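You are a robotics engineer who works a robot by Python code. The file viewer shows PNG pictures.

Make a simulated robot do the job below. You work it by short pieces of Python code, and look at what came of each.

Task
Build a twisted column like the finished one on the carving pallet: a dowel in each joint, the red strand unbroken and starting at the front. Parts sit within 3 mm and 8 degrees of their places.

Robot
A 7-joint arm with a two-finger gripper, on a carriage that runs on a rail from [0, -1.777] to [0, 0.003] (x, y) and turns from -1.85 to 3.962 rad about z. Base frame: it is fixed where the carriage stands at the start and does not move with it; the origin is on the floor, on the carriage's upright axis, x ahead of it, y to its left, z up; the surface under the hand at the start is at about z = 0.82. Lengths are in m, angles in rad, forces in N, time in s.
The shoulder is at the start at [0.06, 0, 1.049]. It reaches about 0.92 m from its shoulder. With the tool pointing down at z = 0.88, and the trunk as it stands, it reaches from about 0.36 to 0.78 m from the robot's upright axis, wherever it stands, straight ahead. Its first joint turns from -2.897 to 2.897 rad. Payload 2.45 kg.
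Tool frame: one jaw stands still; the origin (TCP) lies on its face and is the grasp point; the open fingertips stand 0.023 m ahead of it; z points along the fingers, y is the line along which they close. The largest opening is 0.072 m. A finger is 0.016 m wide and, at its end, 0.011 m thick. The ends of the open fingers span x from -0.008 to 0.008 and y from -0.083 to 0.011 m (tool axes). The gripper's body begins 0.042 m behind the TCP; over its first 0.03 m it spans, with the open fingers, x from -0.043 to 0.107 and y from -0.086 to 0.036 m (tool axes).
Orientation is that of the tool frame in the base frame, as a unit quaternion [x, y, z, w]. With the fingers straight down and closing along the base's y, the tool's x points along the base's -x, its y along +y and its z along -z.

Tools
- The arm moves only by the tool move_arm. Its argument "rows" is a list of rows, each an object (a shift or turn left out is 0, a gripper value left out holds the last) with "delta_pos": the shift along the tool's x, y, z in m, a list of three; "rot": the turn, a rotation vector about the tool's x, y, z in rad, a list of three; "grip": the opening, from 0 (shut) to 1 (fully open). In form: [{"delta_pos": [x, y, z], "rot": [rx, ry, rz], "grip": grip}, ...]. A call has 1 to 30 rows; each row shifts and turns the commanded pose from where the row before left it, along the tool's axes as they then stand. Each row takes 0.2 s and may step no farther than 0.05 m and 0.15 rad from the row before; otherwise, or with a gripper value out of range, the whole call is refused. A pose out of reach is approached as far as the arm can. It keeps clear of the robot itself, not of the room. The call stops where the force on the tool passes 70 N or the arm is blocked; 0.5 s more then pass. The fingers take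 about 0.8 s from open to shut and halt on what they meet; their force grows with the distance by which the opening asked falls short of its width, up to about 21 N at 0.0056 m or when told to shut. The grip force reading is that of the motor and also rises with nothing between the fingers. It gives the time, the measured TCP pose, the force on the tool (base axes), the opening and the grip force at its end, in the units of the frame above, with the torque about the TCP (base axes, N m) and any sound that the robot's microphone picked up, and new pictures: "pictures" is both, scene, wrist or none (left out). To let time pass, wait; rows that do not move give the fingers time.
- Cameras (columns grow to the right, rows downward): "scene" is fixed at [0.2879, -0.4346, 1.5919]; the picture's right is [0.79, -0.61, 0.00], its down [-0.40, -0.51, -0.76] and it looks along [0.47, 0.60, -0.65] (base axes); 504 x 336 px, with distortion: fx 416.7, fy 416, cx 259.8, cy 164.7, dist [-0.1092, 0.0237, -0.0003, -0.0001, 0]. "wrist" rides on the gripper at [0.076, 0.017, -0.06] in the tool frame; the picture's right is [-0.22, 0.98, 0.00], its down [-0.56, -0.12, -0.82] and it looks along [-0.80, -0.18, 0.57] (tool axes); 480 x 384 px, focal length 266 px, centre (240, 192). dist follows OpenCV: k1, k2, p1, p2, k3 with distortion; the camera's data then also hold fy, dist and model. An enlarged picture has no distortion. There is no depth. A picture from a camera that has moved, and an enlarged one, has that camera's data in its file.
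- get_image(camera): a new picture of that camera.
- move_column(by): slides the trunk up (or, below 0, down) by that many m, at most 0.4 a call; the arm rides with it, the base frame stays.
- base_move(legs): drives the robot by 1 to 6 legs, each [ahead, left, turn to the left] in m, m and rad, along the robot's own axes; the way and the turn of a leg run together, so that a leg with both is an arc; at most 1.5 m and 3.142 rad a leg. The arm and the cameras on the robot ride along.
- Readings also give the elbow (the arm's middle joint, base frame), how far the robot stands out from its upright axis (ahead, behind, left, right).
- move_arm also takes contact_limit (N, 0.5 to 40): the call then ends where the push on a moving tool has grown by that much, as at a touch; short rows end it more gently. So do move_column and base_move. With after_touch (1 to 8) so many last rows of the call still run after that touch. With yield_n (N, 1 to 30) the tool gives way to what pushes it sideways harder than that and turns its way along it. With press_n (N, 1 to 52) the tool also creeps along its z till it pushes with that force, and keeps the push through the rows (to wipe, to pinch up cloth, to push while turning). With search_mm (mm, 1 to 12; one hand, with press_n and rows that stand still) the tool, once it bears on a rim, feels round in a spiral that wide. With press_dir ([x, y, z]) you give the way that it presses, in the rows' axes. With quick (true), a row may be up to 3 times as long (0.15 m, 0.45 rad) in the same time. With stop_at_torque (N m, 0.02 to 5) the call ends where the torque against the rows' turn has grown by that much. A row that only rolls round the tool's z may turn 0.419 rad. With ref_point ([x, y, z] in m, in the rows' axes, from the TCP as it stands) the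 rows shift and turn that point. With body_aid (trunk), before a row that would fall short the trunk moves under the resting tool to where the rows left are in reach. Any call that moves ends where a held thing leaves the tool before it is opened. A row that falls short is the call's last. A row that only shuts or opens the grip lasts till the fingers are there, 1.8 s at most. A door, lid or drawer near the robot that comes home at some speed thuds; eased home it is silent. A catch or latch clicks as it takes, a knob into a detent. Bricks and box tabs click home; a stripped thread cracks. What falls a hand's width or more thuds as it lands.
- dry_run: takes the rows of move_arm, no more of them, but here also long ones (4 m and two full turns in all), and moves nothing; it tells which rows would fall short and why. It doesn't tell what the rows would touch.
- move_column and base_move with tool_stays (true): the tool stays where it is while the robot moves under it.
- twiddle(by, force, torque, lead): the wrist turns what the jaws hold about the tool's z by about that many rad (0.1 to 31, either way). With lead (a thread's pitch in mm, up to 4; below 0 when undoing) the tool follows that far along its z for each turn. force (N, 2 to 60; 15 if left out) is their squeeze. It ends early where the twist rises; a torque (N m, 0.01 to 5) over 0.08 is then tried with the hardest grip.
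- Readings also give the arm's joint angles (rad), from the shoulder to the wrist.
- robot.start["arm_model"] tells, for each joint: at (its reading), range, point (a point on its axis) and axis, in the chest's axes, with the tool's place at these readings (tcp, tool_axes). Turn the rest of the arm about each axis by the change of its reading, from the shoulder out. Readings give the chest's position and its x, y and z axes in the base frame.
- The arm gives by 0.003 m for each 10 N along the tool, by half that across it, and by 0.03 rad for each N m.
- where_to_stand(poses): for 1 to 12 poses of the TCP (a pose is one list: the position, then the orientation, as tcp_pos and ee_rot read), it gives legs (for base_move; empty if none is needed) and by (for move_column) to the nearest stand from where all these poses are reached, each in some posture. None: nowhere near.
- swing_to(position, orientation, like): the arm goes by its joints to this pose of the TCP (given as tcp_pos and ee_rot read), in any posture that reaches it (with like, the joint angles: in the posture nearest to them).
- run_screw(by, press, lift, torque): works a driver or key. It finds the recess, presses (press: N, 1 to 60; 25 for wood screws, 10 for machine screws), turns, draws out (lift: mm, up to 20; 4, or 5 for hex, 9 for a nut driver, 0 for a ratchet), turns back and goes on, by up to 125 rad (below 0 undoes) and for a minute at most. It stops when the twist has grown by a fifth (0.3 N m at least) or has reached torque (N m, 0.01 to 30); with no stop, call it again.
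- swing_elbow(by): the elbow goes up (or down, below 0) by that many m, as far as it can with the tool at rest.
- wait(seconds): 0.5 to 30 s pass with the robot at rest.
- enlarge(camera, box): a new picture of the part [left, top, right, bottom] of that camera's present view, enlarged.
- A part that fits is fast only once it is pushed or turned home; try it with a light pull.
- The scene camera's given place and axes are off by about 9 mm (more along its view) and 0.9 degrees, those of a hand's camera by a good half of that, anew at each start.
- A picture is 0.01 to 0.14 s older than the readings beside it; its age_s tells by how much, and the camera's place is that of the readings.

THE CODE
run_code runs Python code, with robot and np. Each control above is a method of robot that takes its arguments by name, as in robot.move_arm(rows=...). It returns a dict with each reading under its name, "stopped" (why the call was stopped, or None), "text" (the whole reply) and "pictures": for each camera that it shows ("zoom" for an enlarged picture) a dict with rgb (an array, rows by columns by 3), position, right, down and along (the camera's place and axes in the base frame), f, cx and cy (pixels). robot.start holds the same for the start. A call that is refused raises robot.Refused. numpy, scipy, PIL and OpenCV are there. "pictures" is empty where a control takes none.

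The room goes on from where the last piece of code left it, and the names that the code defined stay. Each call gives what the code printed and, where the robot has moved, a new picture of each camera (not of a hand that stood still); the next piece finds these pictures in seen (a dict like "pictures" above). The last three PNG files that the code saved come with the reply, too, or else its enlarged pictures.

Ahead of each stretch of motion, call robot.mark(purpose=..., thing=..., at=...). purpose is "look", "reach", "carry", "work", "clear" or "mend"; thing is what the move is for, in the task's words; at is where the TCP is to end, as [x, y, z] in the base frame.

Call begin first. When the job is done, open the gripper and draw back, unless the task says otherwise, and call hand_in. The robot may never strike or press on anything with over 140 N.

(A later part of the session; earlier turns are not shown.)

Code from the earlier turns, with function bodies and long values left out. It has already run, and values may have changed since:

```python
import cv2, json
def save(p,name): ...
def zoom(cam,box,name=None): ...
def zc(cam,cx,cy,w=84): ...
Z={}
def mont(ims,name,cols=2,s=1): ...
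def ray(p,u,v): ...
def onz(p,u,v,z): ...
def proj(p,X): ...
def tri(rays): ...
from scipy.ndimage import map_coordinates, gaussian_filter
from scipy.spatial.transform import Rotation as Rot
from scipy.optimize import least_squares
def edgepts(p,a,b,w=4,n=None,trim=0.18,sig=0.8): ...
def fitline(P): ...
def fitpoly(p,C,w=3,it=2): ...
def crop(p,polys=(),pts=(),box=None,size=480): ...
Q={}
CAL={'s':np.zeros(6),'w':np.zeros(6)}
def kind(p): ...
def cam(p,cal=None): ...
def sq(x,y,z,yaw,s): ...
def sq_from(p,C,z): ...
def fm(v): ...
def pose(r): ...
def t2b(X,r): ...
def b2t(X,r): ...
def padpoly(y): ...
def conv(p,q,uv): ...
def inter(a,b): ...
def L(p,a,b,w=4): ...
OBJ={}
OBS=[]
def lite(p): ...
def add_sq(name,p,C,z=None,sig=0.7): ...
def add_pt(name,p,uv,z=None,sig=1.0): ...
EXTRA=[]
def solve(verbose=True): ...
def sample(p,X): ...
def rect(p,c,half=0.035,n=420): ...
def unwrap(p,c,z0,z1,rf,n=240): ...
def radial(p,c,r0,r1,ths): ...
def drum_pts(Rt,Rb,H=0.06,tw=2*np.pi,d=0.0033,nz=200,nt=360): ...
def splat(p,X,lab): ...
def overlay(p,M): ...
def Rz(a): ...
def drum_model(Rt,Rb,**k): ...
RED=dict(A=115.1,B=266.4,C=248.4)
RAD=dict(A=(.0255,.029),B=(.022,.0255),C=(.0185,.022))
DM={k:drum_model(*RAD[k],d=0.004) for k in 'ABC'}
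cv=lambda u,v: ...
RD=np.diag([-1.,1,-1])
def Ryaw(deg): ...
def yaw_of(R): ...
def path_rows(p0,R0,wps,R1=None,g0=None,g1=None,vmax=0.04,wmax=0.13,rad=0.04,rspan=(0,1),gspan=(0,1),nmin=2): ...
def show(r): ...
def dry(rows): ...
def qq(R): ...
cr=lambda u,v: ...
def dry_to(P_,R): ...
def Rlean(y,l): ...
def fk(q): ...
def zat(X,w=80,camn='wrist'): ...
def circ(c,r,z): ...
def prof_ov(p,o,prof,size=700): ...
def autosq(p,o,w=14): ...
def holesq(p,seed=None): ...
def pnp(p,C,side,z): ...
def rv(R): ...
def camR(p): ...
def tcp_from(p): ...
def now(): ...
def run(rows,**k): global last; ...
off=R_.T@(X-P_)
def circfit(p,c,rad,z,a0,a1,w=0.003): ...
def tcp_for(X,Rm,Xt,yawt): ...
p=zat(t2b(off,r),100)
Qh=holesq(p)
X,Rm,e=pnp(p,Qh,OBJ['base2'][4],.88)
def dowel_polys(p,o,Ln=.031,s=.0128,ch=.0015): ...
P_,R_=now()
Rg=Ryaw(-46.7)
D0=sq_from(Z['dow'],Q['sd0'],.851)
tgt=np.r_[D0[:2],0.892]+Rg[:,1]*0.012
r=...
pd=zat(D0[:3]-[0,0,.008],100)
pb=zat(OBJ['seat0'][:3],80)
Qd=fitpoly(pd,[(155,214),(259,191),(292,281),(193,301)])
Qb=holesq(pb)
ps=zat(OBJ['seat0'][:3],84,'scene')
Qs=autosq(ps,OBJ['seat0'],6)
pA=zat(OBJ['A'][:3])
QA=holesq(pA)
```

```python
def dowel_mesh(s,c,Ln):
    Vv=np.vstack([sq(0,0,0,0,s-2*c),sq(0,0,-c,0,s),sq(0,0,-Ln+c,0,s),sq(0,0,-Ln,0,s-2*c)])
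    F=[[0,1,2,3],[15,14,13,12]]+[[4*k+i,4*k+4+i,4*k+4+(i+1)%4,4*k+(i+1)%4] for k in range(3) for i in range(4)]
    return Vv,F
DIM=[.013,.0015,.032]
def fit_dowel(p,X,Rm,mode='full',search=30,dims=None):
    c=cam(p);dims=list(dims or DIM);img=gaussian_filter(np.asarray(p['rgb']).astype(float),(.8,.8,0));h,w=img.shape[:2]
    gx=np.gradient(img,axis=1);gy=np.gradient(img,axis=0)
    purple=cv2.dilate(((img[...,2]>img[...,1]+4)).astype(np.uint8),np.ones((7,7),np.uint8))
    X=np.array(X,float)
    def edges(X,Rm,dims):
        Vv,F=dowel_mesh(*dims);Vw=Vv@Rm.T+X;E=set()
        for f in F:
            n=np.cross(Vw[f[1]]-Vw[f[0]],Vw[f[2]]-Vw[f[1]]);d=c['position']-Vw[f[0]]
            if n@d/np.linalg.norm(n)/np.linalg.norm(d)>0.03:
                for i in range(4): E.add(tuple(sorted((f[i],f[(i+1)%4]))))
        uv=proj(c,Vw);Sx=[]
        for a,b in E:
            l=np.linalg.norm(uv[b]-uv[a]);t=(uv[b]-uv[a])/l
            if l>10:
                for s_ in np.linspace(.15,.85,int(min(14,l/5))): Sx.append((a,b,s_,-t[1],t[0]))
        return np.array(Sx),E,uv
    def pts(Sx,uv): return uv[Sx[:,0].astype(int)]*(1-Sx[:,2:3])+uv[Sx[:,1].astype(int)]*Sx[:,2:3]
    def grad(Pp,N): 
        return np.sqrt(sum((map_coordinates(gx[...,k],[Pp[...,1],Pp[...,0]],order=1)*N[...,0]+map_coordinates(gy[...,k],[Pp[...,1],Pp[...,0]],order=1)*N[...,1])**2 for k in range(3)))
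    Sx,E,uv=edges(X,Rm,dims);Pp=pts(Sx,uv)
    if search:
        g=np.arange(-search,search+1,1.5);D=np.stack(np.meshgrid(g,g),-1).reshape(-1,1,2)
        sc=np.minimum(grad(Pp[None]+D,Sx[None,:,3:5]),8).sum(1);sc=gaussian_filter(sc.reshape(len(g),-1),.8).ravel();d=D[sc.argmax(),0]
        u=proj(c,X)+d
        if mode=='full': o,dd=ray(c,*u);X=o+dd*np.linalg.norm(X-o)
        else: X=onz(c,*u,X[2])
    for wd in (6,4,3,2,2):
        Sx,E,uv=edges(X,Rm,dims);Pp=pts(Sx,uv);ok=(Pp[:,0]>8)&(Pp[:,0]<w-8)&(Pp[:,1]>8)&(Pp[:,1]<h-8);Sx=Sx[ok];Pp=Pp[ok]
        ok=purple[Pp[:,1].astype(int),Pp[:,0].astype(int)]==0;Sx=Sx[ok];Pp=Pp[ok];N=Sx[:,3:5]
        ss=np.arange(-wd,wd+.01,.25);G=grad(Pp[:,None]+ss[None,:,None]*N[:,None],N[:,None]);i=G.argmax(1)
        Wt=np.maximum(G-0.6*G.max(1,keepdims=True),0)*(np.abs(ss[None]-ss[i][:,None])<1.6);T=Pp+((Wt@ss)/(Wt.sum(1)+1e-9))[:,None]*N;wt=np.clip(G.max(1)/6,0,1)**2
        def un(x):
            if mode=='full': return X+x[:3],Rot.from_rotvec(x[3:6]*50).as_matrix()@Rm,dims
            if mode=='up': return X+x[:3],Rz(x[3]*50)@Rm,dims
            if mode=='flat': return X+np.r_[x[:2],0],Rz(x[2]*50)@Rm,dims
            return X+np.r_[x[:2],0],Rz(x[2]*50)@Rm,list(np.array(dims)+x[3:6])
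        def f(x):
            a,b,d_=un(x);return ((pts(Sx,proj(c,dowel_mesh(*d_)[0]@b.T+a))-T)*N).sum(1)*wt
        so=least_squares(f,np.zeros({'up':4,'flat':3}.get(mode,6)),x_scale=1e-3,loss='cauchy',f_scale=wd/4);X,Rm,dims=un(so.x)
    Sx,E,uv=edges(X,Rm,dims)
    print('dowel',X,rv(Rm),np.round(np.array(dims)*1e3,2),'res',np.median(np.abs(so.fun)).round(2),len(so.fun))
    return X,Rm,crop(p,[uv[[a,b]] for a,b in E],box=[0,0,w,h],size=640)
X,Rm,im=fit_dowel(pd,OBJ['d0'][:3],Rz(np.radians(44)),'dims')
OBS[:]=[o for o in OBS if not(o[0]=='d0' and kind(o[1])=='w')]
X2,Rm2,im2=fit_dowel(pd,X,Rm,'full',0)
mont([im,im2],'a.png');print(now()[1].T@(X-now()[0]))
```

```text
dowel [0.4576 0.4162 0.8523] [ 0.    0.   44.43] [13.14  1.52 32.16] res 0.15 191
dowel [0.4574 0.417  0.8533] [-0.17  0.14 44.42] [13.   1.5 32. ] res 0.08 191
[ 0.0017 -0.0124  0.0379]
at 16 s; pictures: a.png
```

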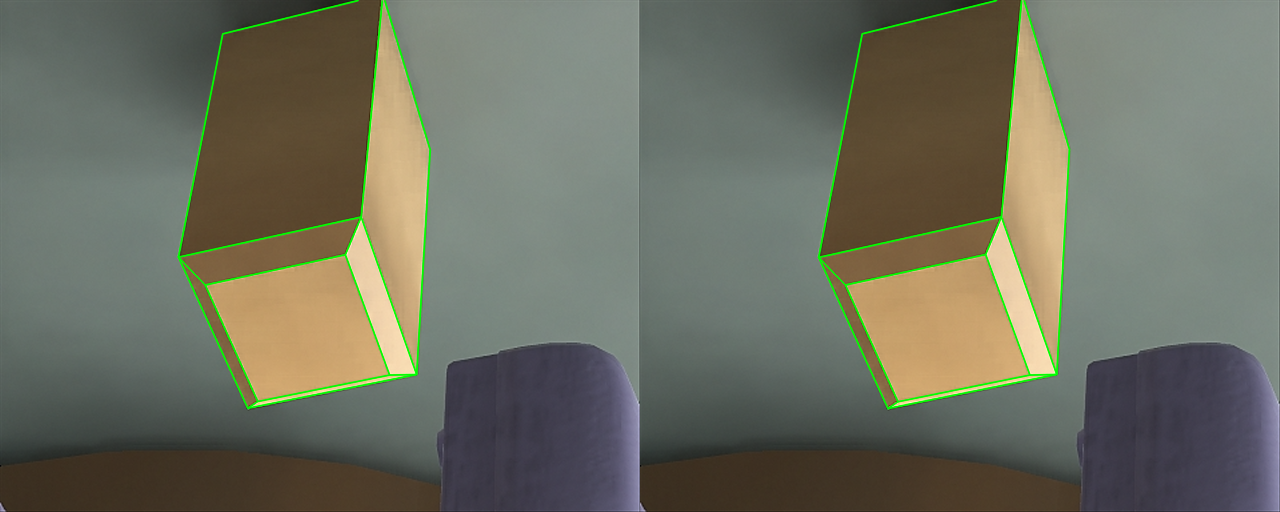

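```python
add_sq('d0',pd,proj(cam(pd),sq(*X,np.radians(44.43),.0101)));solve(False);print(fm(OBJ['d0']),fm(OBJ['seat0b']))
DIM=[.0131,.0015,.0321]
P_,R_=now();Rg=Ryaw(-45.6);tgt=np.r_[OBJ['d0'][:2],OBJ['d0'][2]+0.0118]+Rg[:,1]*0.0072
robot.mark(purpose='reach',thing='first dowel',at=tgt.tolist())
r=run(path_rows(P_,R_,[tgt+Rg[:,1]*0.001+[0,0,.008],tgt],Rg,vmax=0.008,rad=.005)+[{'grip':0.0}]);print(tgt)
pd=zat(OBJ['d0'][:3]-[0,0,.012],130);X,Rm,im=fit_dowel(pd,OBJ['d0'][:3],Rz(OBJ['d0'][3]));mont([im],'a.png',1)
P_,R_=now();offd=R_.T@(X-P_);Rrel=R_.T@Rm;print(offd)
```

```text
x 0.4576 y 0.4166 z 0.8522 yaw 44.4 side 10.09 x 0.4991 y 0.3116 z 0.8785 yaw 0.5 side 13.73
t 17.8 tcp [0.4629 0.422  0.8652] yaw -45.80 tilt [0.19 0.17] F [-0.1, 0.7, 0.1] T [0.02, -0.02, 0.02] w 0.012 gf 20.2 stop None
   tcp(cam) [0.4623 0.4218 0.8647] yaw -45.67 tilt [0.17 0.09] q [-0.946, 0.922, -0.223, 1.529, 0.054, 0.834, 1.183]
[0.4628 0.4216 0.864 ]
dowel [0.4578 0.417  0.853 ] [ 0.31 -0.6  44.44] [13.1  1.5 32.1] res 0.05 95
[-0.0003 -0.0067  0.0117]
at 18 s; pictures: scene, wrist, a.png
```

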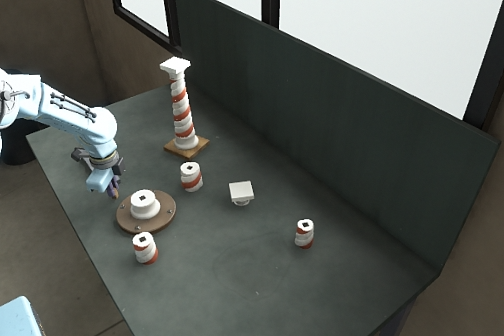

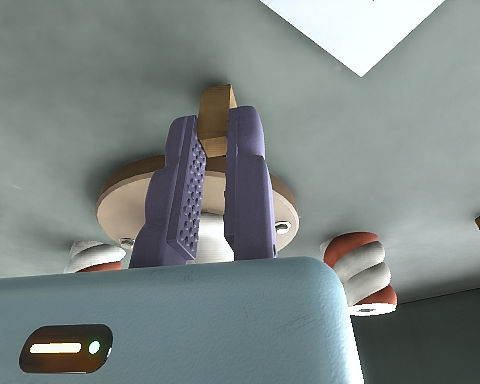

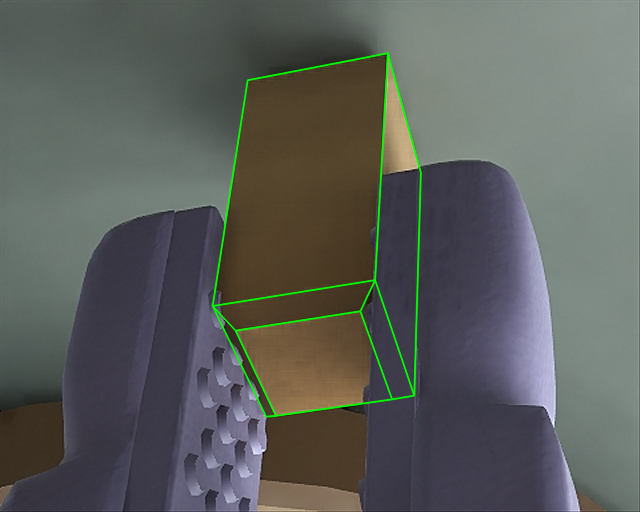

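```python
HOLE=OBJ['seat0b'].copy()
tg,Rg=tcp_for(X,Rm,HOLE[:3]+[0,0,0.032+0.023],90+np.degrees(HOLE[3]));P_,R_=now()
robot.mark(purpose='carry',thing='first dowel',at=(tg-[0,0,0.039]).tolist())
r=run(path_rows(P_,R_,[P_+[0,0,0.075],tg+[0,0,0.012],tg],Rg,vmax=0.028,rad=.05,rspan=(.12,.9)));print(tg)
def check_dowel(hole):
    P_,R_=now();X=P_+R_@offd;Rm=R_@Rrel
    pd=zat(X-[0,0,.012],130);X,Rm,im=fit_dowel(pd,X,Rm,search=9);print('in tool',R_.T@(X-P_),'bottom',X-Rm[:,2]*DIM[2])
    ph=zat(hole[:3],80);Qh=holesq(ph,proj(cam(ph),hole[:3]))
    if Qh is None: Qh=autosq(ph,hole,12)
    h=sq_from(ph,Qh,hole[2]);print('hole',fm(h))
    mont([im,crop(ph,[Qh],box=[0,0,480,384],size=640)],'a.png');return X,Rm,h,ph,Qh
X,Rm,h,ph,Qh=check_dowel(HOLE)
```

```text
t 20.2 tcp [0.4985 0.32   0.9445] yaw 0.34 tilt [ 0.12 -0.69] F [0.2, 0.0, -0.4] T [0.01, -0.01, 0.03] w 0.012 gf 21.1 stop None
   tcp(cam) [0.4983 0.318  0.9448] yaw 0.33 tilt [ 0.14 -0.65] q [-0.658, 0.702, -0.038, 1.676, -0.215, 0.894, 0.372]
[0.4988 0.3184 0.9451]
dowel [0.4986 0.3111 0.9333] [-0.25  0.17 90.39] [13.1  1.5 32.1] res 0.05 99
in tool [-0.0002 -0.0068  0.0116] bottom [0.4987 0.3109 0.9012]
hole x 0.4988 y 0.3105 z 0.8785 yaw 0.4 side 13.69
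at 20 s; pictures: scene, wrist, a.png
```

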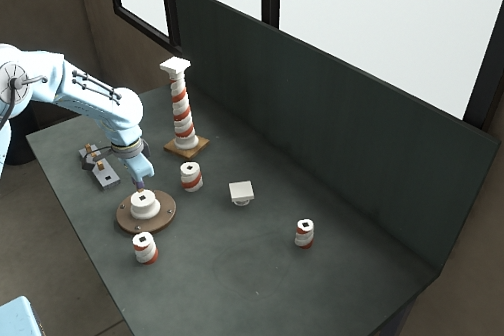

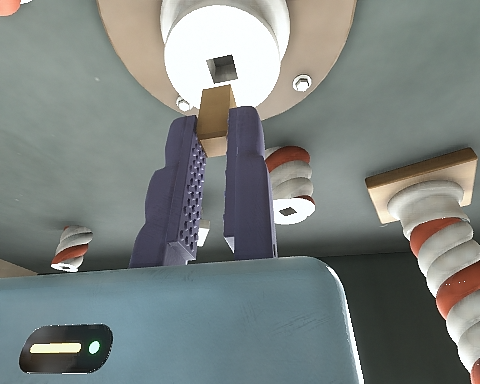

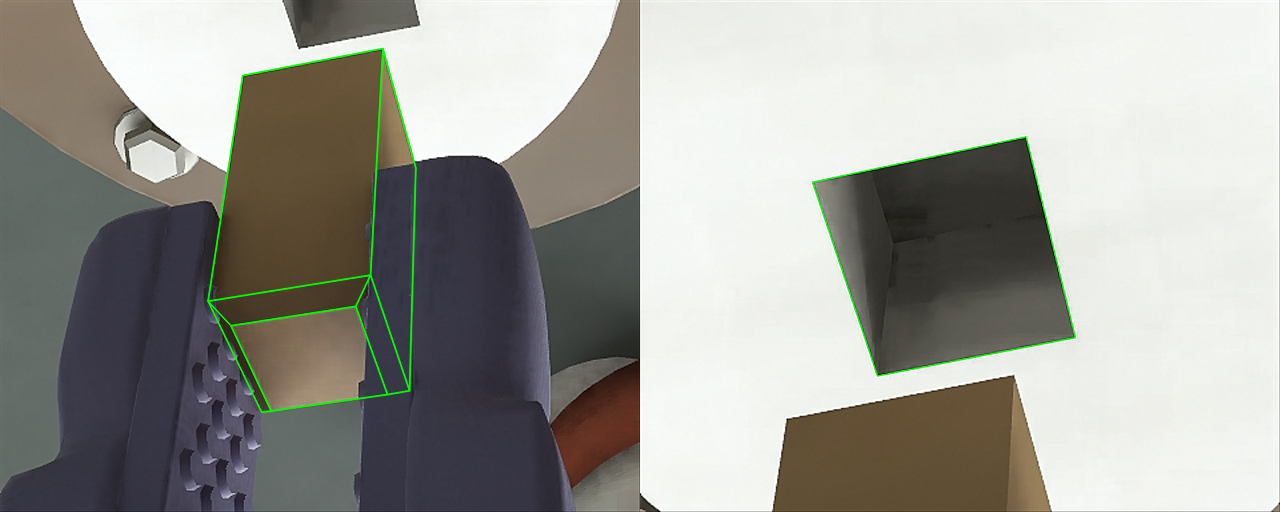

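```python
add_sq('seat0b',ph,Qh,sig=1.0)
pA=zat(OBJ['A'][:3]);QA=holesq(pA);print('A',fm(sq_from(pA,QA,OBJ['A'][2])));add_sq('A',pA,QA,sig=1.0)
def insert_dowel(X,Rm,h,name,yaw90):
    tg,Rg=tcp_for(X,Rm,h[:3]+[0,0,0.016-0.002],yaw90+np.degrees(h[3]));P_,R_=now()
    robot.mark(purpose='carry',thing=name,at=(tg+[0,0,0.002]).tolist())
    run(path_rows(P_,R_,[tg+[0,0,0.026],tg],Rg,vmax=0.0048,rad=0.004,rspan=(0,.35)),contact_limit=6);print(tg)
    P_,R_=now();X=P_+R_@offd
    pd=zat(X-[0,0,.012],130);X,Rm,im=fit_dowel(pd,X,R_@Rrel,search=6);print('in tool',R_.T@(X-P_),'stands out',X[2]-h[2])
    mont([im,zat(h[:3],84,'scene')['rgb']],'a.png');return X,Rm
X,Rm=insert_dowel(X,Rm,h,'first dowel',90)
```

```text
A x 0.6470 y 0.3341 z 0.8804 yaw 25.2 side 13.67
t 22.7 tcp [0.4981 0.3186 0.9061] yaw 0.34 tilt [ 0.12 -0.69] F [0.1, -0.1, 5.5] T [-0.01, 0.01, 0.02] w 0.012 gf 20.5 stop None
   tcp(cam) [0.4986 0.3184 0.9058] yaw 0.32 tilt [ 0.2  -0.67] q [-0.656, 0.768, -0.035, 1.693, -0.187, 0.796, 0.401]
[0.4985 0.3175 0.9041]
dowel [0.498  0.3118 0.8953] [ 1.    0.11 90.4 ] [13.1  1.5 32.1] res 0.1 102
in tool [ 0.0007 -0.0065  0.0107] stands out 0.01676891940609082
at 23 s; pictures: scene, wrist, a.png
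```

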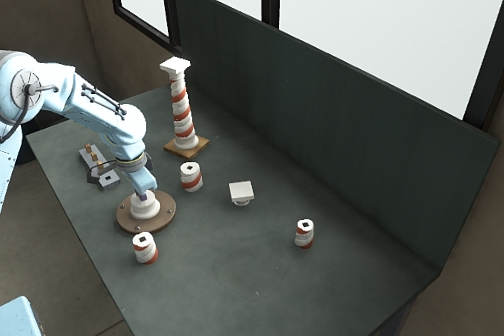

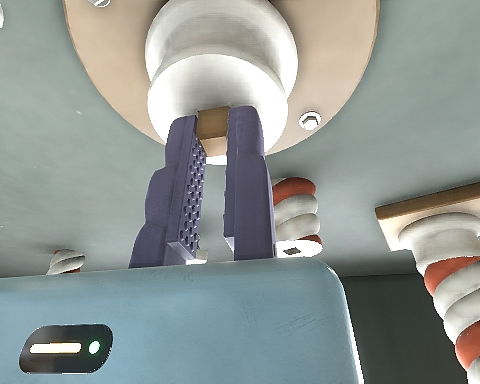

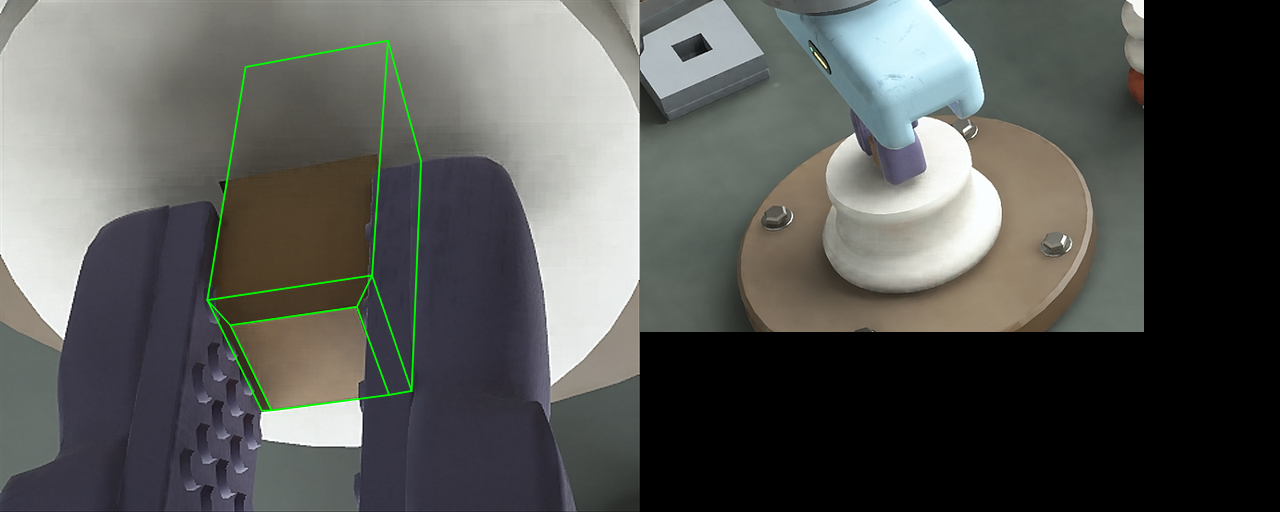

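```python
def support(k,phi,D):
    Rt,Rb=RAD[k];z=np.linspace(0,D,80);ph=np.linspace(-np.pi,np.pi,720);ZZ,PH=np.meshgrid(z,ph,indexing='ij')
    r_=Rt+(Rb-Rt)*ZZ/.06-.004*(1-np.abs(np.cos(1.5*PH))**.7);th=PH-2*np.pi*ZZ/.06-np.radians(phi)
    y=np.where(np.abs(r_*np.sin(th))<.008,r_*np.cos(th),0).max(1);return z,y
for ph_ in(-90,90):
    z_,y_=support('A',ph_,.0316);print(ph_,(y_[::5]*1e3).round(1))
SEATD=(X,Rm)
def go_to_drum(k,name,via_z,opening=1.0):
    P_,R_=now();o=OBJ[k];red=np.degrees(o[3])+90*round((RED[k]-np.degrees(o[3]))/90);Rg=Ryaw(red-180)
    tgt=np.r_[o[:2],o[2]+0.0245+0.016]+Rg[:,1]*(RAD[k][0]+0.007)
    mid=[P_+R_[:,1]*0.002+[0,0,0.004],np.r_[P_[:2]+R_[:2,1]*0.003,via_z],np.r_[tgt[:2],max(tgt[2]+0.03,via_z-0.05)],tgt]
    rows=path_rows(P_,R_,mid,Rg,0.3,opening,vmax=0.035,rad=0.05,rspan=(.15,.92),gspan=(.2,1))
    d=robot.dry_run(rows=rows)['text'];print(len(rows),d)
    if 'every row' not in d: return
    robot.mark(purpose='clear',thing='dowel',at=mid[1].tolist());run([{'grip':0.3}])
    robot.mark(purpose='reach',thing=name,at=(np.r_[o[:2],o[2]+0.004]+Rg[:,1]*(RAD[k][0]+0.002)).tolist())
    run(rows);print(tgt)
    p=zat(o[:3]);Qh=holesq(p);print(fm(sq_from(p,Qh,o[2])),'was',fm(o))
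    mont([crop(p,[Qh],box=[0,0,480,384]),zat([*HOLE[:2],P_[2]-0.025],84,'scene')['rgb']],'a.png');return p,Qh
p,Qh=go_to_drum('A','widest drum',0.955)
```

```text
-90 [24.8 24.3 23.5 23.6 24.6 25.4 25.9 26.3 26.4 26.3 26.  25.4 24.7 24.8
 25.8 26.6]
90 [24.8 25.4 25.7 25.8 25.7 25.4 24.8 24.1 24.2 25.2 26.  26.5 26.9 27.
 26.9 26.6]
15 every row is in reach
t 24.1 tcp [0.4981 0.3185 0.9061] yaw 0.34 tilt [ 0.12 -0.69] F [0.3, 0.7, 0.7] T [0.01, 0.0, 0.03] w 0.0219 gf 0.1 stop None
   tcp(cam) [0.4986 0.3184 0.9059] yaw 0.33 tilt [ 0.17 -0.68] q [-0.656, 0.768, -0.035, 1.693, -0.187, 0.796, 0.4]
t 27.4 tcp [0.6778 0.3499 0.9187] yaw -64.68 tilt [-0.29  0.18] F [0.3, -0.4, 0.1] T [-0.01, -0.01, -0.02] w 0.0717 gf 0.0 stop None
   tcp(cam) [0.678  0.3502 0.9186] yaw -64.71 tilt [-0.21  0.11] q [-0.611, 1.203, -0.318, 0.703, -0.126, 1.511, 1.084]
[0.6774 0.3498 0.9209]
x 0.6478 y 0.3368 z 0.8804 yaw 25.0 side 13.78 was x 0.6480 y 0.3360 z 0.8804 yaw 25.1 side 13.65
at 27 s; pictures: scene, wrist, a.png
```

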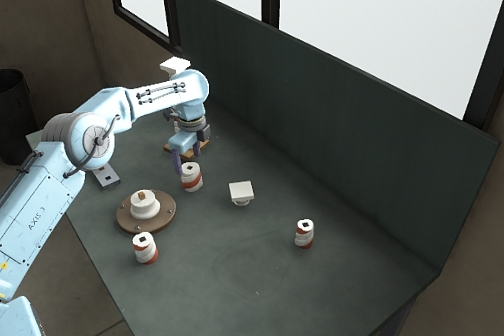

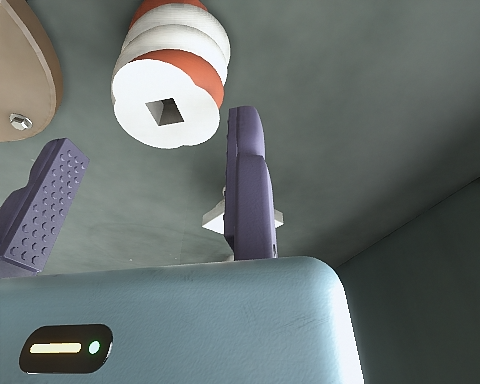

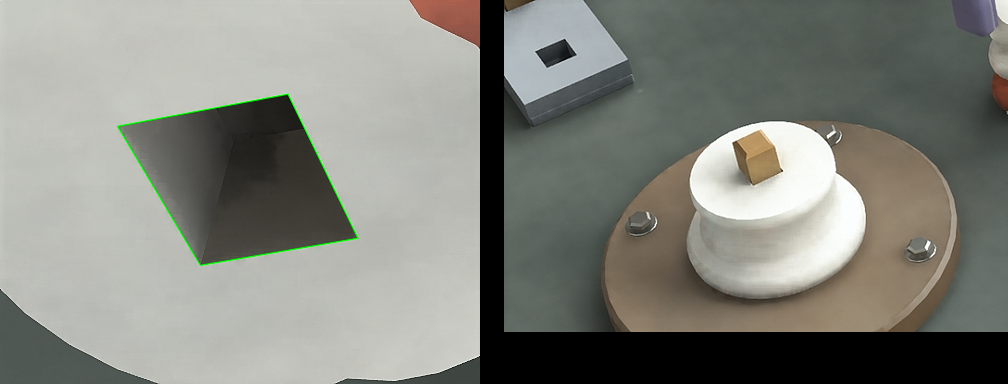

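```python
def grip_drum(k,name,p,Qh):
    global off,Rrel
    o=sq_from(p,Qh,OBJ[k][2]);red=np.degrees(o[3])+90*round((RED[k]-np.degrees(o[3]))/90);Rg=Ryaw(red-180);P_,R_=now()
    tgt=np.r_[o[:2],o[2]+0.0038]+Rg[:,1]*(RAD[k][0]+0.0018)
    robot.mark(purpose='reach',thing=name,at=tgt.tolist())
    run(path_rows(P_,R_,[tgt+Rg[:,1]*0.002+[0,0,.006],tgt],Rg,vmax=0.01,rad=.005)+[{'grip':0.0}]);print(tgt)
    return held(o[:3])
def held(Xg=None):
    global off,Rrel,HP
    P_,R_=now();Xg=P_+R_@off if Xg is None else Xg
    p=zat(Xg,90);Qh=holesq(p)
    if Qh is None: Qh=autosq(p,np.r_[Xg,np.radians(yaw_of(R_)),SIDE],20)
    X,Rm,e=pnp(p,Qh,SIDE,Xg[2]);n=round((yaw_of(R_)-rv(Rm)[2])/90);Rm=Rm@Rz(n*np.pi/2);off=R_.T@(X-P_);Rrel=R_.T@Rm;HP=(p,Qh)
    print('held',X,rv(Rm),'err %.2f'%e,'in tool',off,rv(Rrel@RD))
    mont([crop(p,[Qh],box=[0,0,480,384]),zat(X-[0,0,.045],84,'scene')['rgb']],'a.png');return X,Rm
add_sq('A',p,Qh,sig=1.0);solve(False);print(CAL['w']*1e3,fm(OBJ['A']),fm(OBJ['seat0b']));SIDE=OBJ['seat0b'][4]
X,Rm=grip_drum('A','widest drum',p,Qh)
```

```text
[ 2.1524  5.2501  0.4551 -6.7337  1.4394 -8.0307] x 0.6480 y 0.3362 z 0.8807 yaw 25.2 side 13.72 x 0.4992 y 0.3117 z 0.8787 yaw 0.7 side 13.71
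t 30.2 tcp [0.6718 0.3492 0.8828] yaw -64.58 tilt [0. 0.] F [-1.2, 0.7, 0.1] T [0.03, -0.04, 0.0] w 0.0509 gf 21.1 stop None
   tcp(cam) [0.6704 0.3492 0.8836] yaw -64.60 tilt [0.05 0.01] q [-0.621, 1.215, -0.307, 0.787, -0.082, 1.389, 1.121]
[0.6725 0.3482 0.8845]
held [0.6468 0.3379 0.8805] [ -0.28  -0.07 -64.82] err 0.07 in tool [-0.0001 -0.0262  0.003 ] [ 0.23 -0.19  0.22]
at 30 s; pictures: scene, wrist, a.png
```

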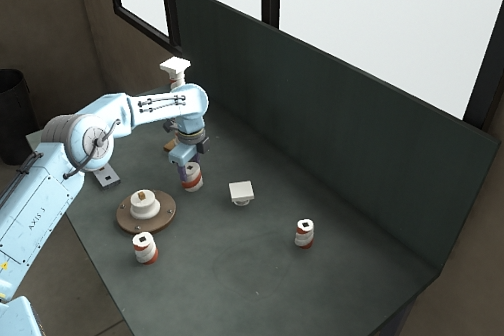

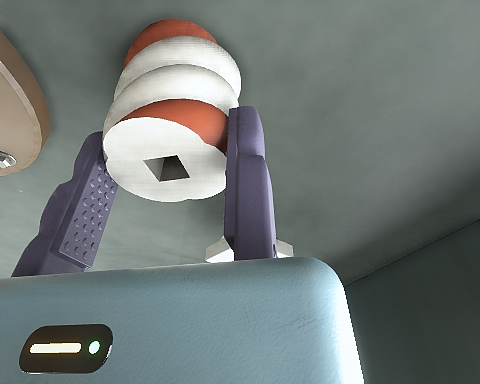

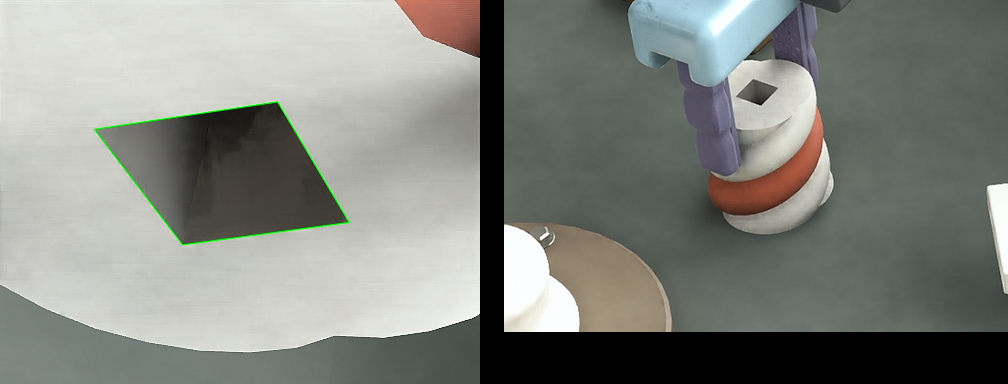

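```python
def carry_over(X,Rm,seat,H,name,lift=None):
    tg,Rg=tcp_for(X,Rm,seat[:3]+[0,0,H+0.016+0.012],np.degrees(seat[3]));P_,R_=now()
    rows=path_rows(P_,R_,(lift(P_,tg) if lift else [np.r_[P_[:2],tg[2]+0.012]])+[tg+[0,0,0.022],tg],Rg,vmax=0.033,rad=.06,rspan=(.15,.9))
    d=robot.dry_run(rows=rows)['text'];print(len(rows),d)
    if 'every row' not in d: return X,Rm
    robot.mark(purpose='carry',thing=name,at=(tg-[0,0,0.028]).tolist());run(rows);print(tg)
    X,Rm=held();print('bottom',X-Rm[:,2]*H,'seat',fm(seat));return X,Rm
SEAT=OBJ['seat0b'].copy();SEAT[3]=np.radians(0.5)
X,Rm=carry_over(X,Rm,SEAT,0.06,'widest drum')
def scene_check(k,X,Rm,seat):
    ps=zat(seat[:3]+[0,0,.04],84,'scene');M,l=DM[k];o=overlay(ps,splat(ps,M@(Rm@Rz(np.pi)).T+X,l))
    pw=zat(X-[0,0,.02],240);o2=overlay(pw,splat(pw,M@(Rm@Rz(np.pi)).T+X,l))
    mont([crop(dict(rgb=o),dowel_polys(ps,seat+[0,0,.016,0,0],.0175,.013),box=[120,30,400,310],size=640),cv2.resize(o2,None,fx=1.6,fy=1.6)],'a.png')
scene_check('A',X,Rm,SEAT)
```

```text
15 every row is in reach
t 33.5 tcp [0.5003 0.3376 0.9687] yaw 0.46 tilt [-0.34  0.23] F [-0.2, -0.9, -1.4] T [0.06, 0.02, 0.0] w 0.0509 gf 20.4 stop None
   tcp(cam) [0.5004 0.3376 0.97  ] yaw 0.53 tilt [-0.34  0.24] q [-0.684, 0.689, -0.051, 1.607, -0.209, 0.988, 0.337]
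[0.4988 0.3378 0.9699]
held [0.5007 0.3115 0.9669] [0.   0.15 0.32] err 0.12 in tool [-0.0001 -0.0262  0.003 ] [ 0.24 -0.18  0.21]
bottom [0.5005 0.3115 0.9069] seat x 0.4992 y 0.3117 z 0.8787 yaw 0.5 side 13.71
at 34 s; pictures: scene, wrist, a.png
```

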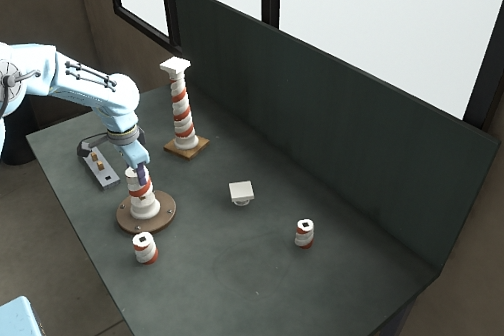

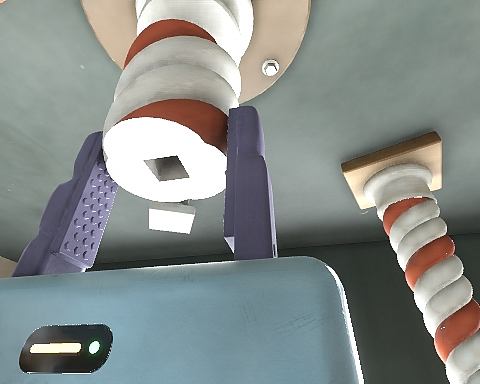

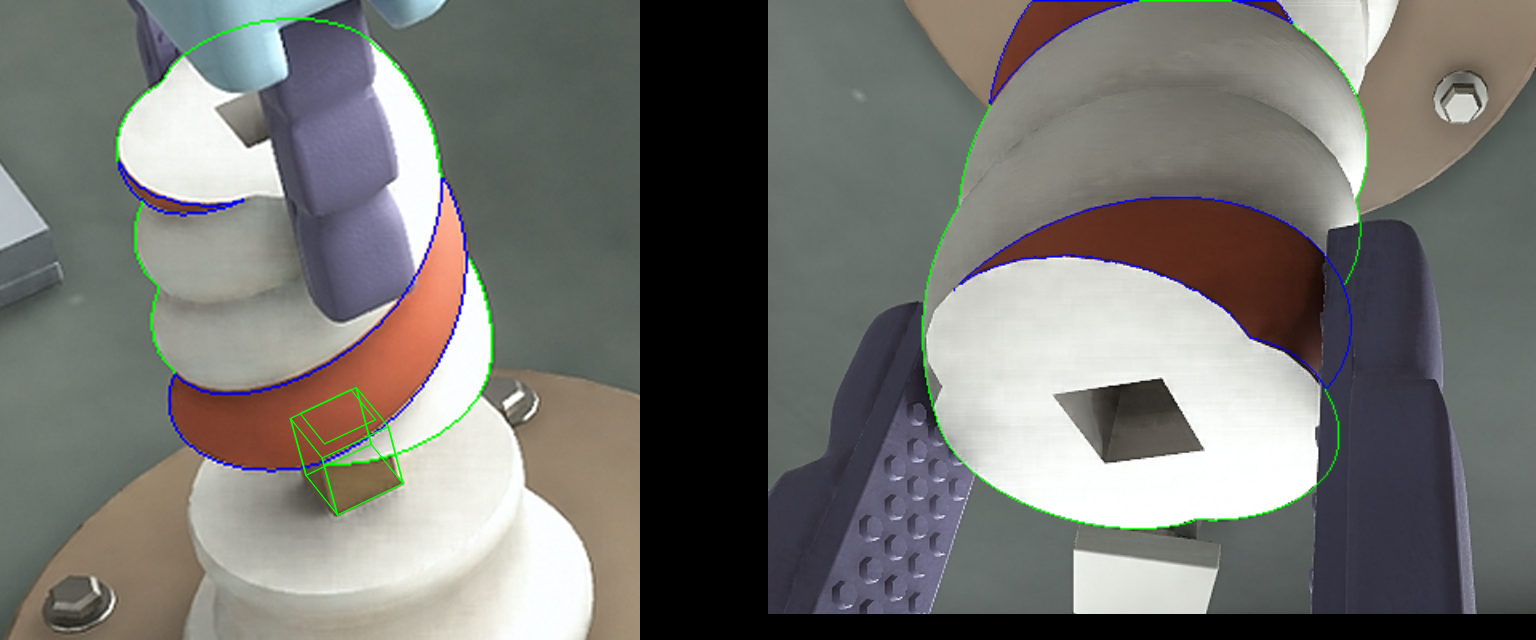

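```python
def seat_part(X,Rm,seat,H,name):
    tg,Rg=tcp_for(X,Rm,seat[:3]+[0,0,H-0.0025],np.degrees(seat[3]));P_,R_=now()
    robot.mark(purpose='carry',thing=name,at=(tg+[0,0,0.0025]).tolist())
    run(path_rows(P_,R_,[tg+[0,0,0.024],tg],Rg,vmax=0.004,rad=0.002,rspan=(0,.2)),contact_limit=7);print(tg)
    X,Rm=held();print('height over seat',X[2]-seat[2]);return X,Rm
X,Rm=seat_part(X,Rm,SEAT,0.06,'widest drum')
```

```text
t 35.7 tcp [0.4996 0.3378 0.9411] yaw 0.46 tilt [-0.23  0.11] F [-0.4, 0.9, 5.0] T [-0.11, 0.02, 0.0] w 0.0509 gf 20.7 stop None
   tcp(cam) [0.4988 0.3381 0.9425] yaw 0.44 tilt [-0.3   0.01] q [-0.688, 0.731, -0.051, 1.628, -0.188, 0.916, 0.363]
[0.4988 0.3378 0.9393]
held [0.4991 0.312  0.9396] [-0.24 -0.03  0.22] err 0.07 in tool [-0.     -0.0261  0.0029] [ 0.26 -0.32  0.23]
height over seat 0.060843654310694606
at 36 s; pictures: scene, wrist, a.png
```

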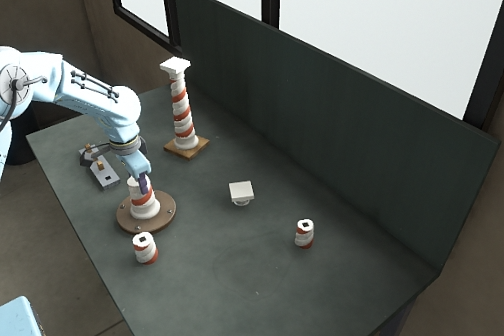

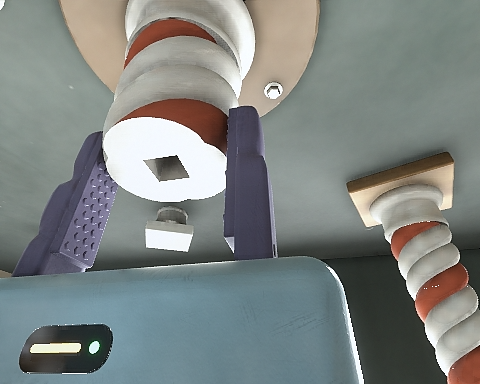

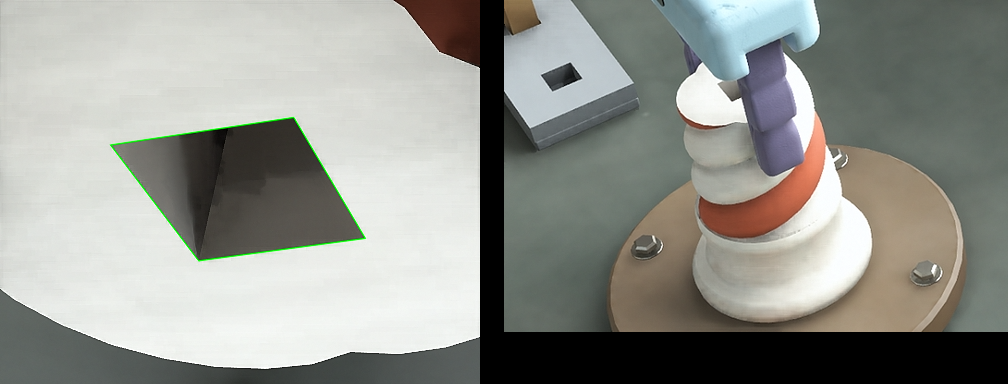

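```python
add_sq('seat1',*HP,0.9396,1.0)
def box(x0,x1,y0,y1,z0,z1):
    return np.stack(np.meshgrid(*[np.linspace(a,b,max(2,int((b-a)/.007)+1)) for a,b in((x0,x1),(y0,y1),(z0,z1))]),-1).reshape(-1,3)
def clearance(rows,P_,R_,w0,obst,heldpts=None,skip=0):
    out={};w=w0;wt=w0
    body=np.vstack([box(-.043,.107,-.086,.036,-.072,-.042),box(-.06,.12,-.06,.06,-.16,-.072)])
    for i,row in enumerate(rows):
        wt=row.get('grip',wt/.072)*.072
        for s_ in (.33,.66,1):
            Pp=P_+R_@np.array(row['delta_pos'])*s_;Rr=R_@Rot.from_rotvec(np.array(row['rot'])*s_).as_matrix();w+=np.clip(wt-w,-.004,.004)
            parts={'fing':np.vstack([box(-.008,.008,0,.013,-.042,.025),box(-.008,.008,-w-.013,-w,-.042,.025)]),'body':body}
            if heldpts is not None: parts['held']=heldpts
            if i<skip: continue
            for pn,B in parts.items():
                Xw=B@Rr.T+Pp
                for n,(x,y,r_,zt) in obst.items():
                    a=np.hypot(Xw[:,0]-x,Xw[:,1]-y)-r_;b=Xw[:,2]-zt;d=np.where((a<0)&(b<0),np.maximum(a,b),np.hypot(np.maximum(a,0),np.maximum(b,0))).min()
                    if d<out.get((pn,n),(0.06,))[0]: out[(pn,n)]=(round(float(d),4),i)
        P_,R_=Pp,Rr
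    print('clearance',out);return out
OB={'col':(.499,.3117,.0255,.9396),'ref':(.722,.49,.04,1.1),'B':(.441,.19,.025,.881),'C':(.754,.0015,.022,.881),'cap':(.718,.2017,.04,.862)}
pr=zat([.471,.58,.845],84,'scene');DW={};ims=[]
for n,y in (('d1',.540),('d2',.590),('d3',.640)):
    Xd,Rd,im=fit_dowel(Z['rack'],[.471,y,.8555],np.eye(3),'flat',6,dims=[.0131,.0015,.0235]);DW[n]=Xd
def go_to_dowel(n,name,prev,Rg,via,opening):
    P_,R_=now();Xd=DW[n];tgt=Xd-Rg@np.array([0,-0.011,0.012])+[0,0,0.031]
    mid=[P_+R_[:,1]*0.003+[0,0,0.004],P_+R_[:,1]*0.004+[0,0,.06]]+via(tgt)+[tgt]
    rows=path_rows(P_,R_,mid,Rg,opening,0.40,vmax=0.035,rad=0.04,rspan=(.15,.85),gspan=(.25,1))
    d=robot.dry_run(rows=rows)['text'];print(len(rows),d);c=clearance(rows,P_,R_,opening*.072,OB,skip=1)
    if 'every row' not in d or min(v[0] for v in c.values())<0.001: return
    robot.mark(purpose='clear',thing=prev,at=mid[1].tolist());run([{'grip':opening}])
    global REL
    REL=held()
    robot.mark(purpose='reach',thing=name,at=(Xd-Rg@np.array([0,-0.007,0.012])).tolist());run(rows);print(tgt)
    pd=zat(Xd-[0,0,.008],100);X,Rm,im=fit_dowel(pd,Xd,np.eye(3),'flat',45,dims=[.0131,.0015,.0235]);X,Rm,im=fit_dowel(pd,X,Rm,'up',0,dims=[.0131,.0015,.0235])
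    mont([im,zat(REL[0]-[0,0,.04],84,'scene')['rgb']],'a.png');return X,Rm,pd
res=go_to_dowel('d1','second dowel','widest drum',Ryaw(0),lambda t:[np.r_[t[:2],0.975]],0.92)
```

```text
dowel [0.4696 0.5395 0.8555] [ 0.    0.   -1.27] [13.1  1.5 23.5] res 0.54 42
dowel [0.4695 0.5898 0.8555] [ 0.    0.   -0.18] [13.1  1.5 23.5] res 0.54 42
dowel [0.4695 0.6401 0.8555] [ 0.    0.   -0.75] [13.1  1.5 23.5] res 0.65 44
12 every row is in reach
clearance {('fing', 'col'): (0.0037, 1), ('body', 'col'): (0.0593, 1)}
t 36.7 tcp [0.4996 0.3379 0.9411] yaw 0.46 tilt [-0.23  0.11] F [0.0, 0.7, 0.1] T [0.02, 0.01, -0.02] w 0.0661 gf 0.0 stop None
   tcp(cam) [0.499  0.3381 0.9424] yaw 0.44 tilt [-0.3   0.03] q [-0.688, 0.73, -0.051, 1.628, -0.188, 0.915, 0.363]
held [0.4991 0.3115 0.9396] [-0.25 -0.03  0.21] err 0.13 in tool [ 0.     -0.0266  0.0028] [ 0.28 -0.33  0.23]
t 39.5 tcp [0.4696 0.55   0.8963] yaw 0.46 tilt [0.11 0.46] F [-0.3, -0.1, -0.6] T [-0.02, -0.01, -0.01] w 0.0291 gf 0.1 stop None
   tcp(cam) [0.469  0.5503 0.8983] yaw 0.44 tilt [0.11 0.43] q [-0.953, 1.107, -0.058, 0.951, -0.29, 1.267, 0.539]
[0.4696 0.5505 0.8985]
dowel [0.472  0.5357 0.8555] [0.   0.   0.44] [13.1  1.5 23.5] res 0.37 186
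dowel [0.4691 0.5368 0.8597] [0.   0.   0.08] [13.1  1.5 23.5] res 0.17 137
at 40 s; pictures: scene, wrist, a.png
```

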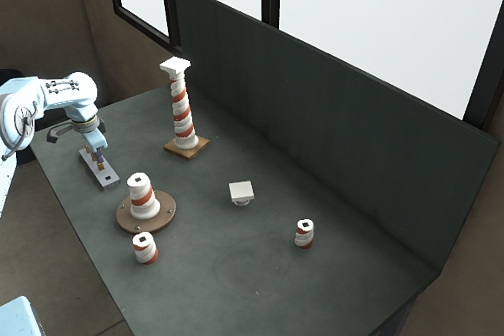

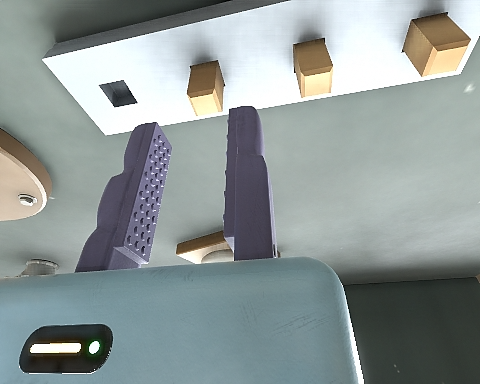

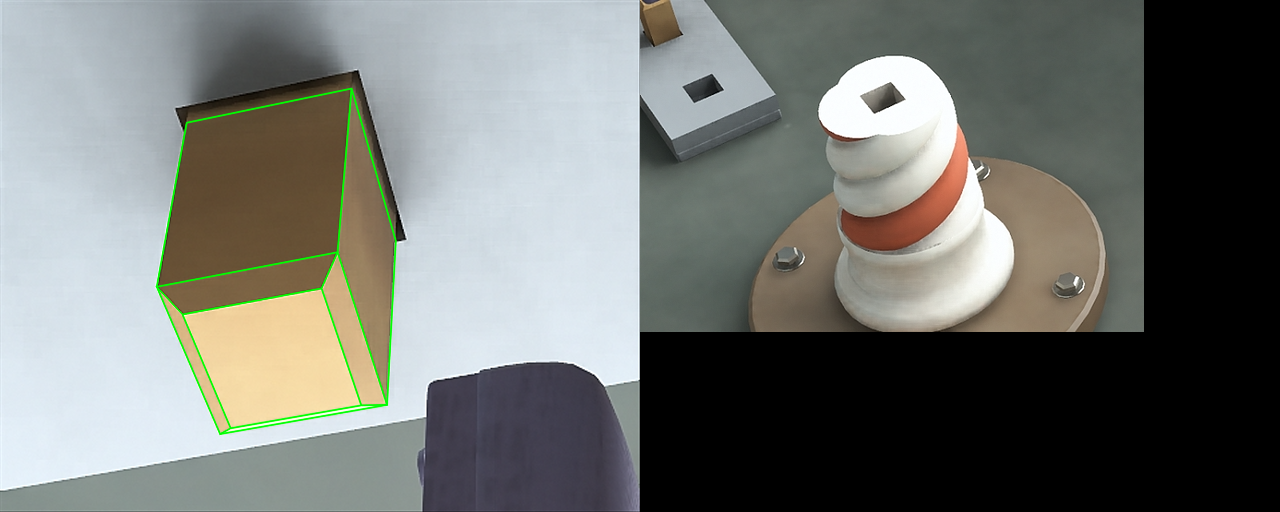

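```python
X,Rm,pd=res;RD_=[.0131,.0015,.0235]
def add_dowel(n,p,X,Rm,sig=1.0): add_sq(n,p,proj(cam(p),sq(*X,np.radians(rv(Rm)[2]),.0101)),X[2],sig)
add_dowel('d1',pd,X,Rm);ims=[]
for n in ('d1','d2','d3'):
    if n!='d1':
        g=X+[0,0.05*(int(n[1])-1),0];pp_=zat(g-[0,0,.008],100);a,b,im=fit_dowel(pp_,g,np.eye(3),'flat',30,dims=RD_);a,b,im=fit_dowel(pp_,a,b,'up',0,dims=RD_);ims.append(im);add_dowel(n,pp_,a,b)
    add_dowel(n,Z['rack'],DW[n],np.eye(3),1.5)
ps=zat(OBJ['seat1'][:3],84,'scene');add_sq('seat1b',*HP,0.9396,1.0);add_sq('seat1b',ps,autosq(ps,OBJ['seat1b'],6))
solve(False)
for n in('d1','d2','d3','seat0b','seat1b'): print(n,fm(OBJ[n]))
def grip_dowel(Xd,Rg,name):
    global offd,Rrel
    P_,R_=now();tgt=Xd-Rg@np.array([0,-0.0069,0.0118])
    robot.mark(purpose='reach',thing=name,at=tgt.tolist())
    run(path_rows(P_,R_,[tgt+Rg[:,1]*0.0015+[0,0,.006],tgt],Rg,vmax=0.008,rad=.005)+[{'grip':0.0}]);print(tgt)
    pd=zat(Xd-[0,0,.012],130);X,Rm,im=fit_dowel(pd,Xd,np.eye(3),dims=RD_);mont([im],'a.png',1)
    P_,R_=now();offd=R_.T@(X-P_);Rrel=R_.T@Rm;print(offd);return X,Rm
Xd=onz(cam(pd),*proj(cam(pd),fit_dowel(pd,X,Rm,'up',0,dims=RD_)[0]),OBJ['d1'][2]);print(Xd)
assert np.linalg.norm(Xd-X)<0.004
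X,Rm=grip_dowel(Xd,Ryaw(0.1),'second dowel')
```

```text
dowel [0.4691 0.5869 0.8597] [0.   0.   0.04] [13.1  1.5 23.5] res 0.26 141
dowel [0.4691 0.5869 0.8596] [0.   0.   0.05] [13.1  1.5 23.5] res 0.21 141
dowel [0.469  0.6369 0.8597] [0.   0.   0.23] [13.1  1.5 23.5] res 0.39 141
dowel [0.4656 0.6336 0.865 ] [ 0.    0.   -0.08] [13.1  1.5 23.5] res 0.41 104
d1 x 0.4694 y 0.5366 z 0.8591 yaw 0.0 side 10.18
d2 x 0.4694 y 0.5871 z 0.8591 yaw -0.0 side 10.18
d3 x 0.4697 y 0.6379 z 0.8591 yaw -0.2 side 10.74
seat0b x 0.4992 y 0.3120 z 0.8792 yaw 0.6 side 13.73
seat1b x 0.4996 y 0.3114 z 0.9396 yaw 0.2 side 13.75
dowel [0.469  0.5369 0.8602] [0.   0.   0.01] [13.1  1.5 23.5] res 0.18 137
[0.4698 0.5366 0.8591]
t 41.6 tcp [0.4696 0.5443 0.869 ] yaw -0.11 tilt [ 0.23 -0.  ] F [0.1, 0.5, 0.7] T [0.04, 0.02, -0.02] w 0.0119 gf 21.0 stop None
   tcp(cam) [0.4696 0.5438 0.8687] yaw -0.15 tilt [ 0.11 -0.  ] q [-0.949, 1.133, -0.058, 0.986, -0.272, 1.201, 0.567]
[0.4697 0.5435 0.8709]
dowel [0.4678 0.5378 0.8604] [1.61 1.37 0.26] [13.1  1.5 23.5] res 0.24 83
[ 0.0018 -0.006   0.0083]
at 42 s; pictures: scene, wrist, a.png
```

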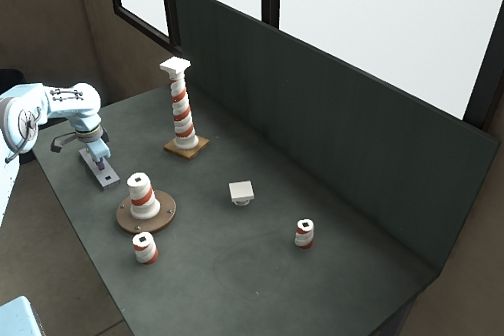

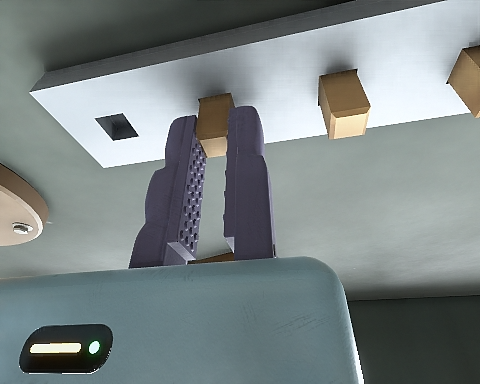

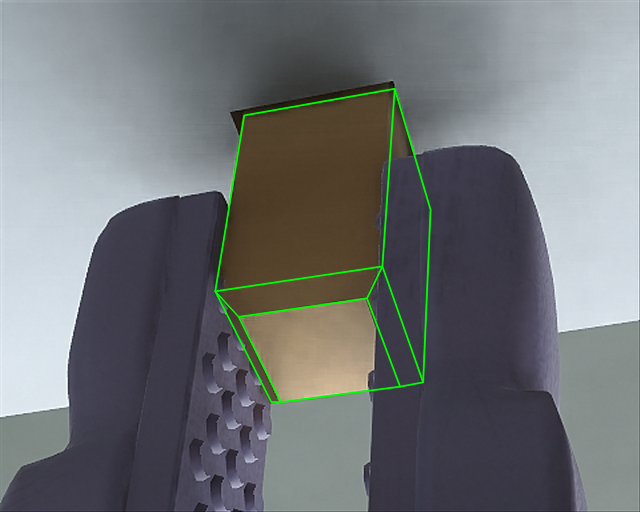

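```python
OBS[:]=[o for o in OBS if o[0]!='d3'];del OBJ['d3']
pd=zat(Xd-[0,0,.012],130);X,Rm,im=fit_dowel(pd,Xd,np.eye(3),'up',9)
def carry_dowel(X,Rm,hole,name,yawt,via=None):
    global offd,Rrel
    P_,R_=now();offd=R_.T@(X-P_);Rrel=R_.T@Rm;print(offd)
    tg,Rg=tcp_for(X,Rm,hole[:3]+[0,0,0.032+0.023],yawt+np.degrees(hole[3]))
    rows=[{'delta_pos':(R_.T@[0,0,d]).tolist(),'rot':[0,0,0]} for d in (0.003,0.005)]
    Pp=P_+[0,0,.008]
    rows+=path_rows(Pp,R_,(via(Pp,tg) if via else [Pp+[0,0,0.09],tg+[0,0.04,0.022]])+[tg+[0,0,0.014],tg],Rg,vmax=0.036,rad=.06,rspan=(.15,.9))
    d=robot.dry_run(rows=rows)['text'];print(len(rows),d);c=clearance(rows,P_,R_,.013,OB,dowel_mesh(*DIM)[0]@Rrel.T+offd)
    assert 'every row' in d and min(v[0] for v in c.values())>0.012
    robot.mark(purpose='carry',thing=name,at=(tg-[0,0,0.039]).tolist());run(rows);print(tg)
    return check_dowel(hole)
X,Rm,h,ph,Qh=carry_dowel(X,Rm,OBJ['seat1b'],'second dowel',0)
```

```text
dowel [0.4695 0.5371 0.8586] [ 0.   0.  -0.7] [13.1  1.5 32.1] res 0.1 87
[ 0.0001 -0.0067  0.0101]
14 every row is in reach
clearance {('held', 'col'): (0.0229, 13), ('fing', 'col'): (0.0401, 13)}
t 44.8 tcp [0.4998 0.3179 1.0053] yaw 0.80 tilt [0. 0.] F [-0.5, 0.3, -0.4] T [-0.01, 0.01, -0.01] w 0.0119 gf 21.2 stop None
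   tcp(cam) [0.4999 0.3182 1.0043] yaw 0.96 tilt [-0.06 -0.08] q [-0.667, 0.614, -0.061, 1.63, -0.237, 1.051, 0.29]
[0.4995 0.3181 1.0047]
dowel [0.4999 0.3115 0.9942] [0.07 0.24 0.81] [13.1  1.5 32.1] res 0.07 102
in tool [ 0.0001 -0.0067  0.0101] bottom [0.4997 0.3115 0.9621]
hole x 0.4994 y 0.3123 z 0.9396 yaw 0.3 side 13.64
at 45 s; pictures: scene, wrist, a.png
```

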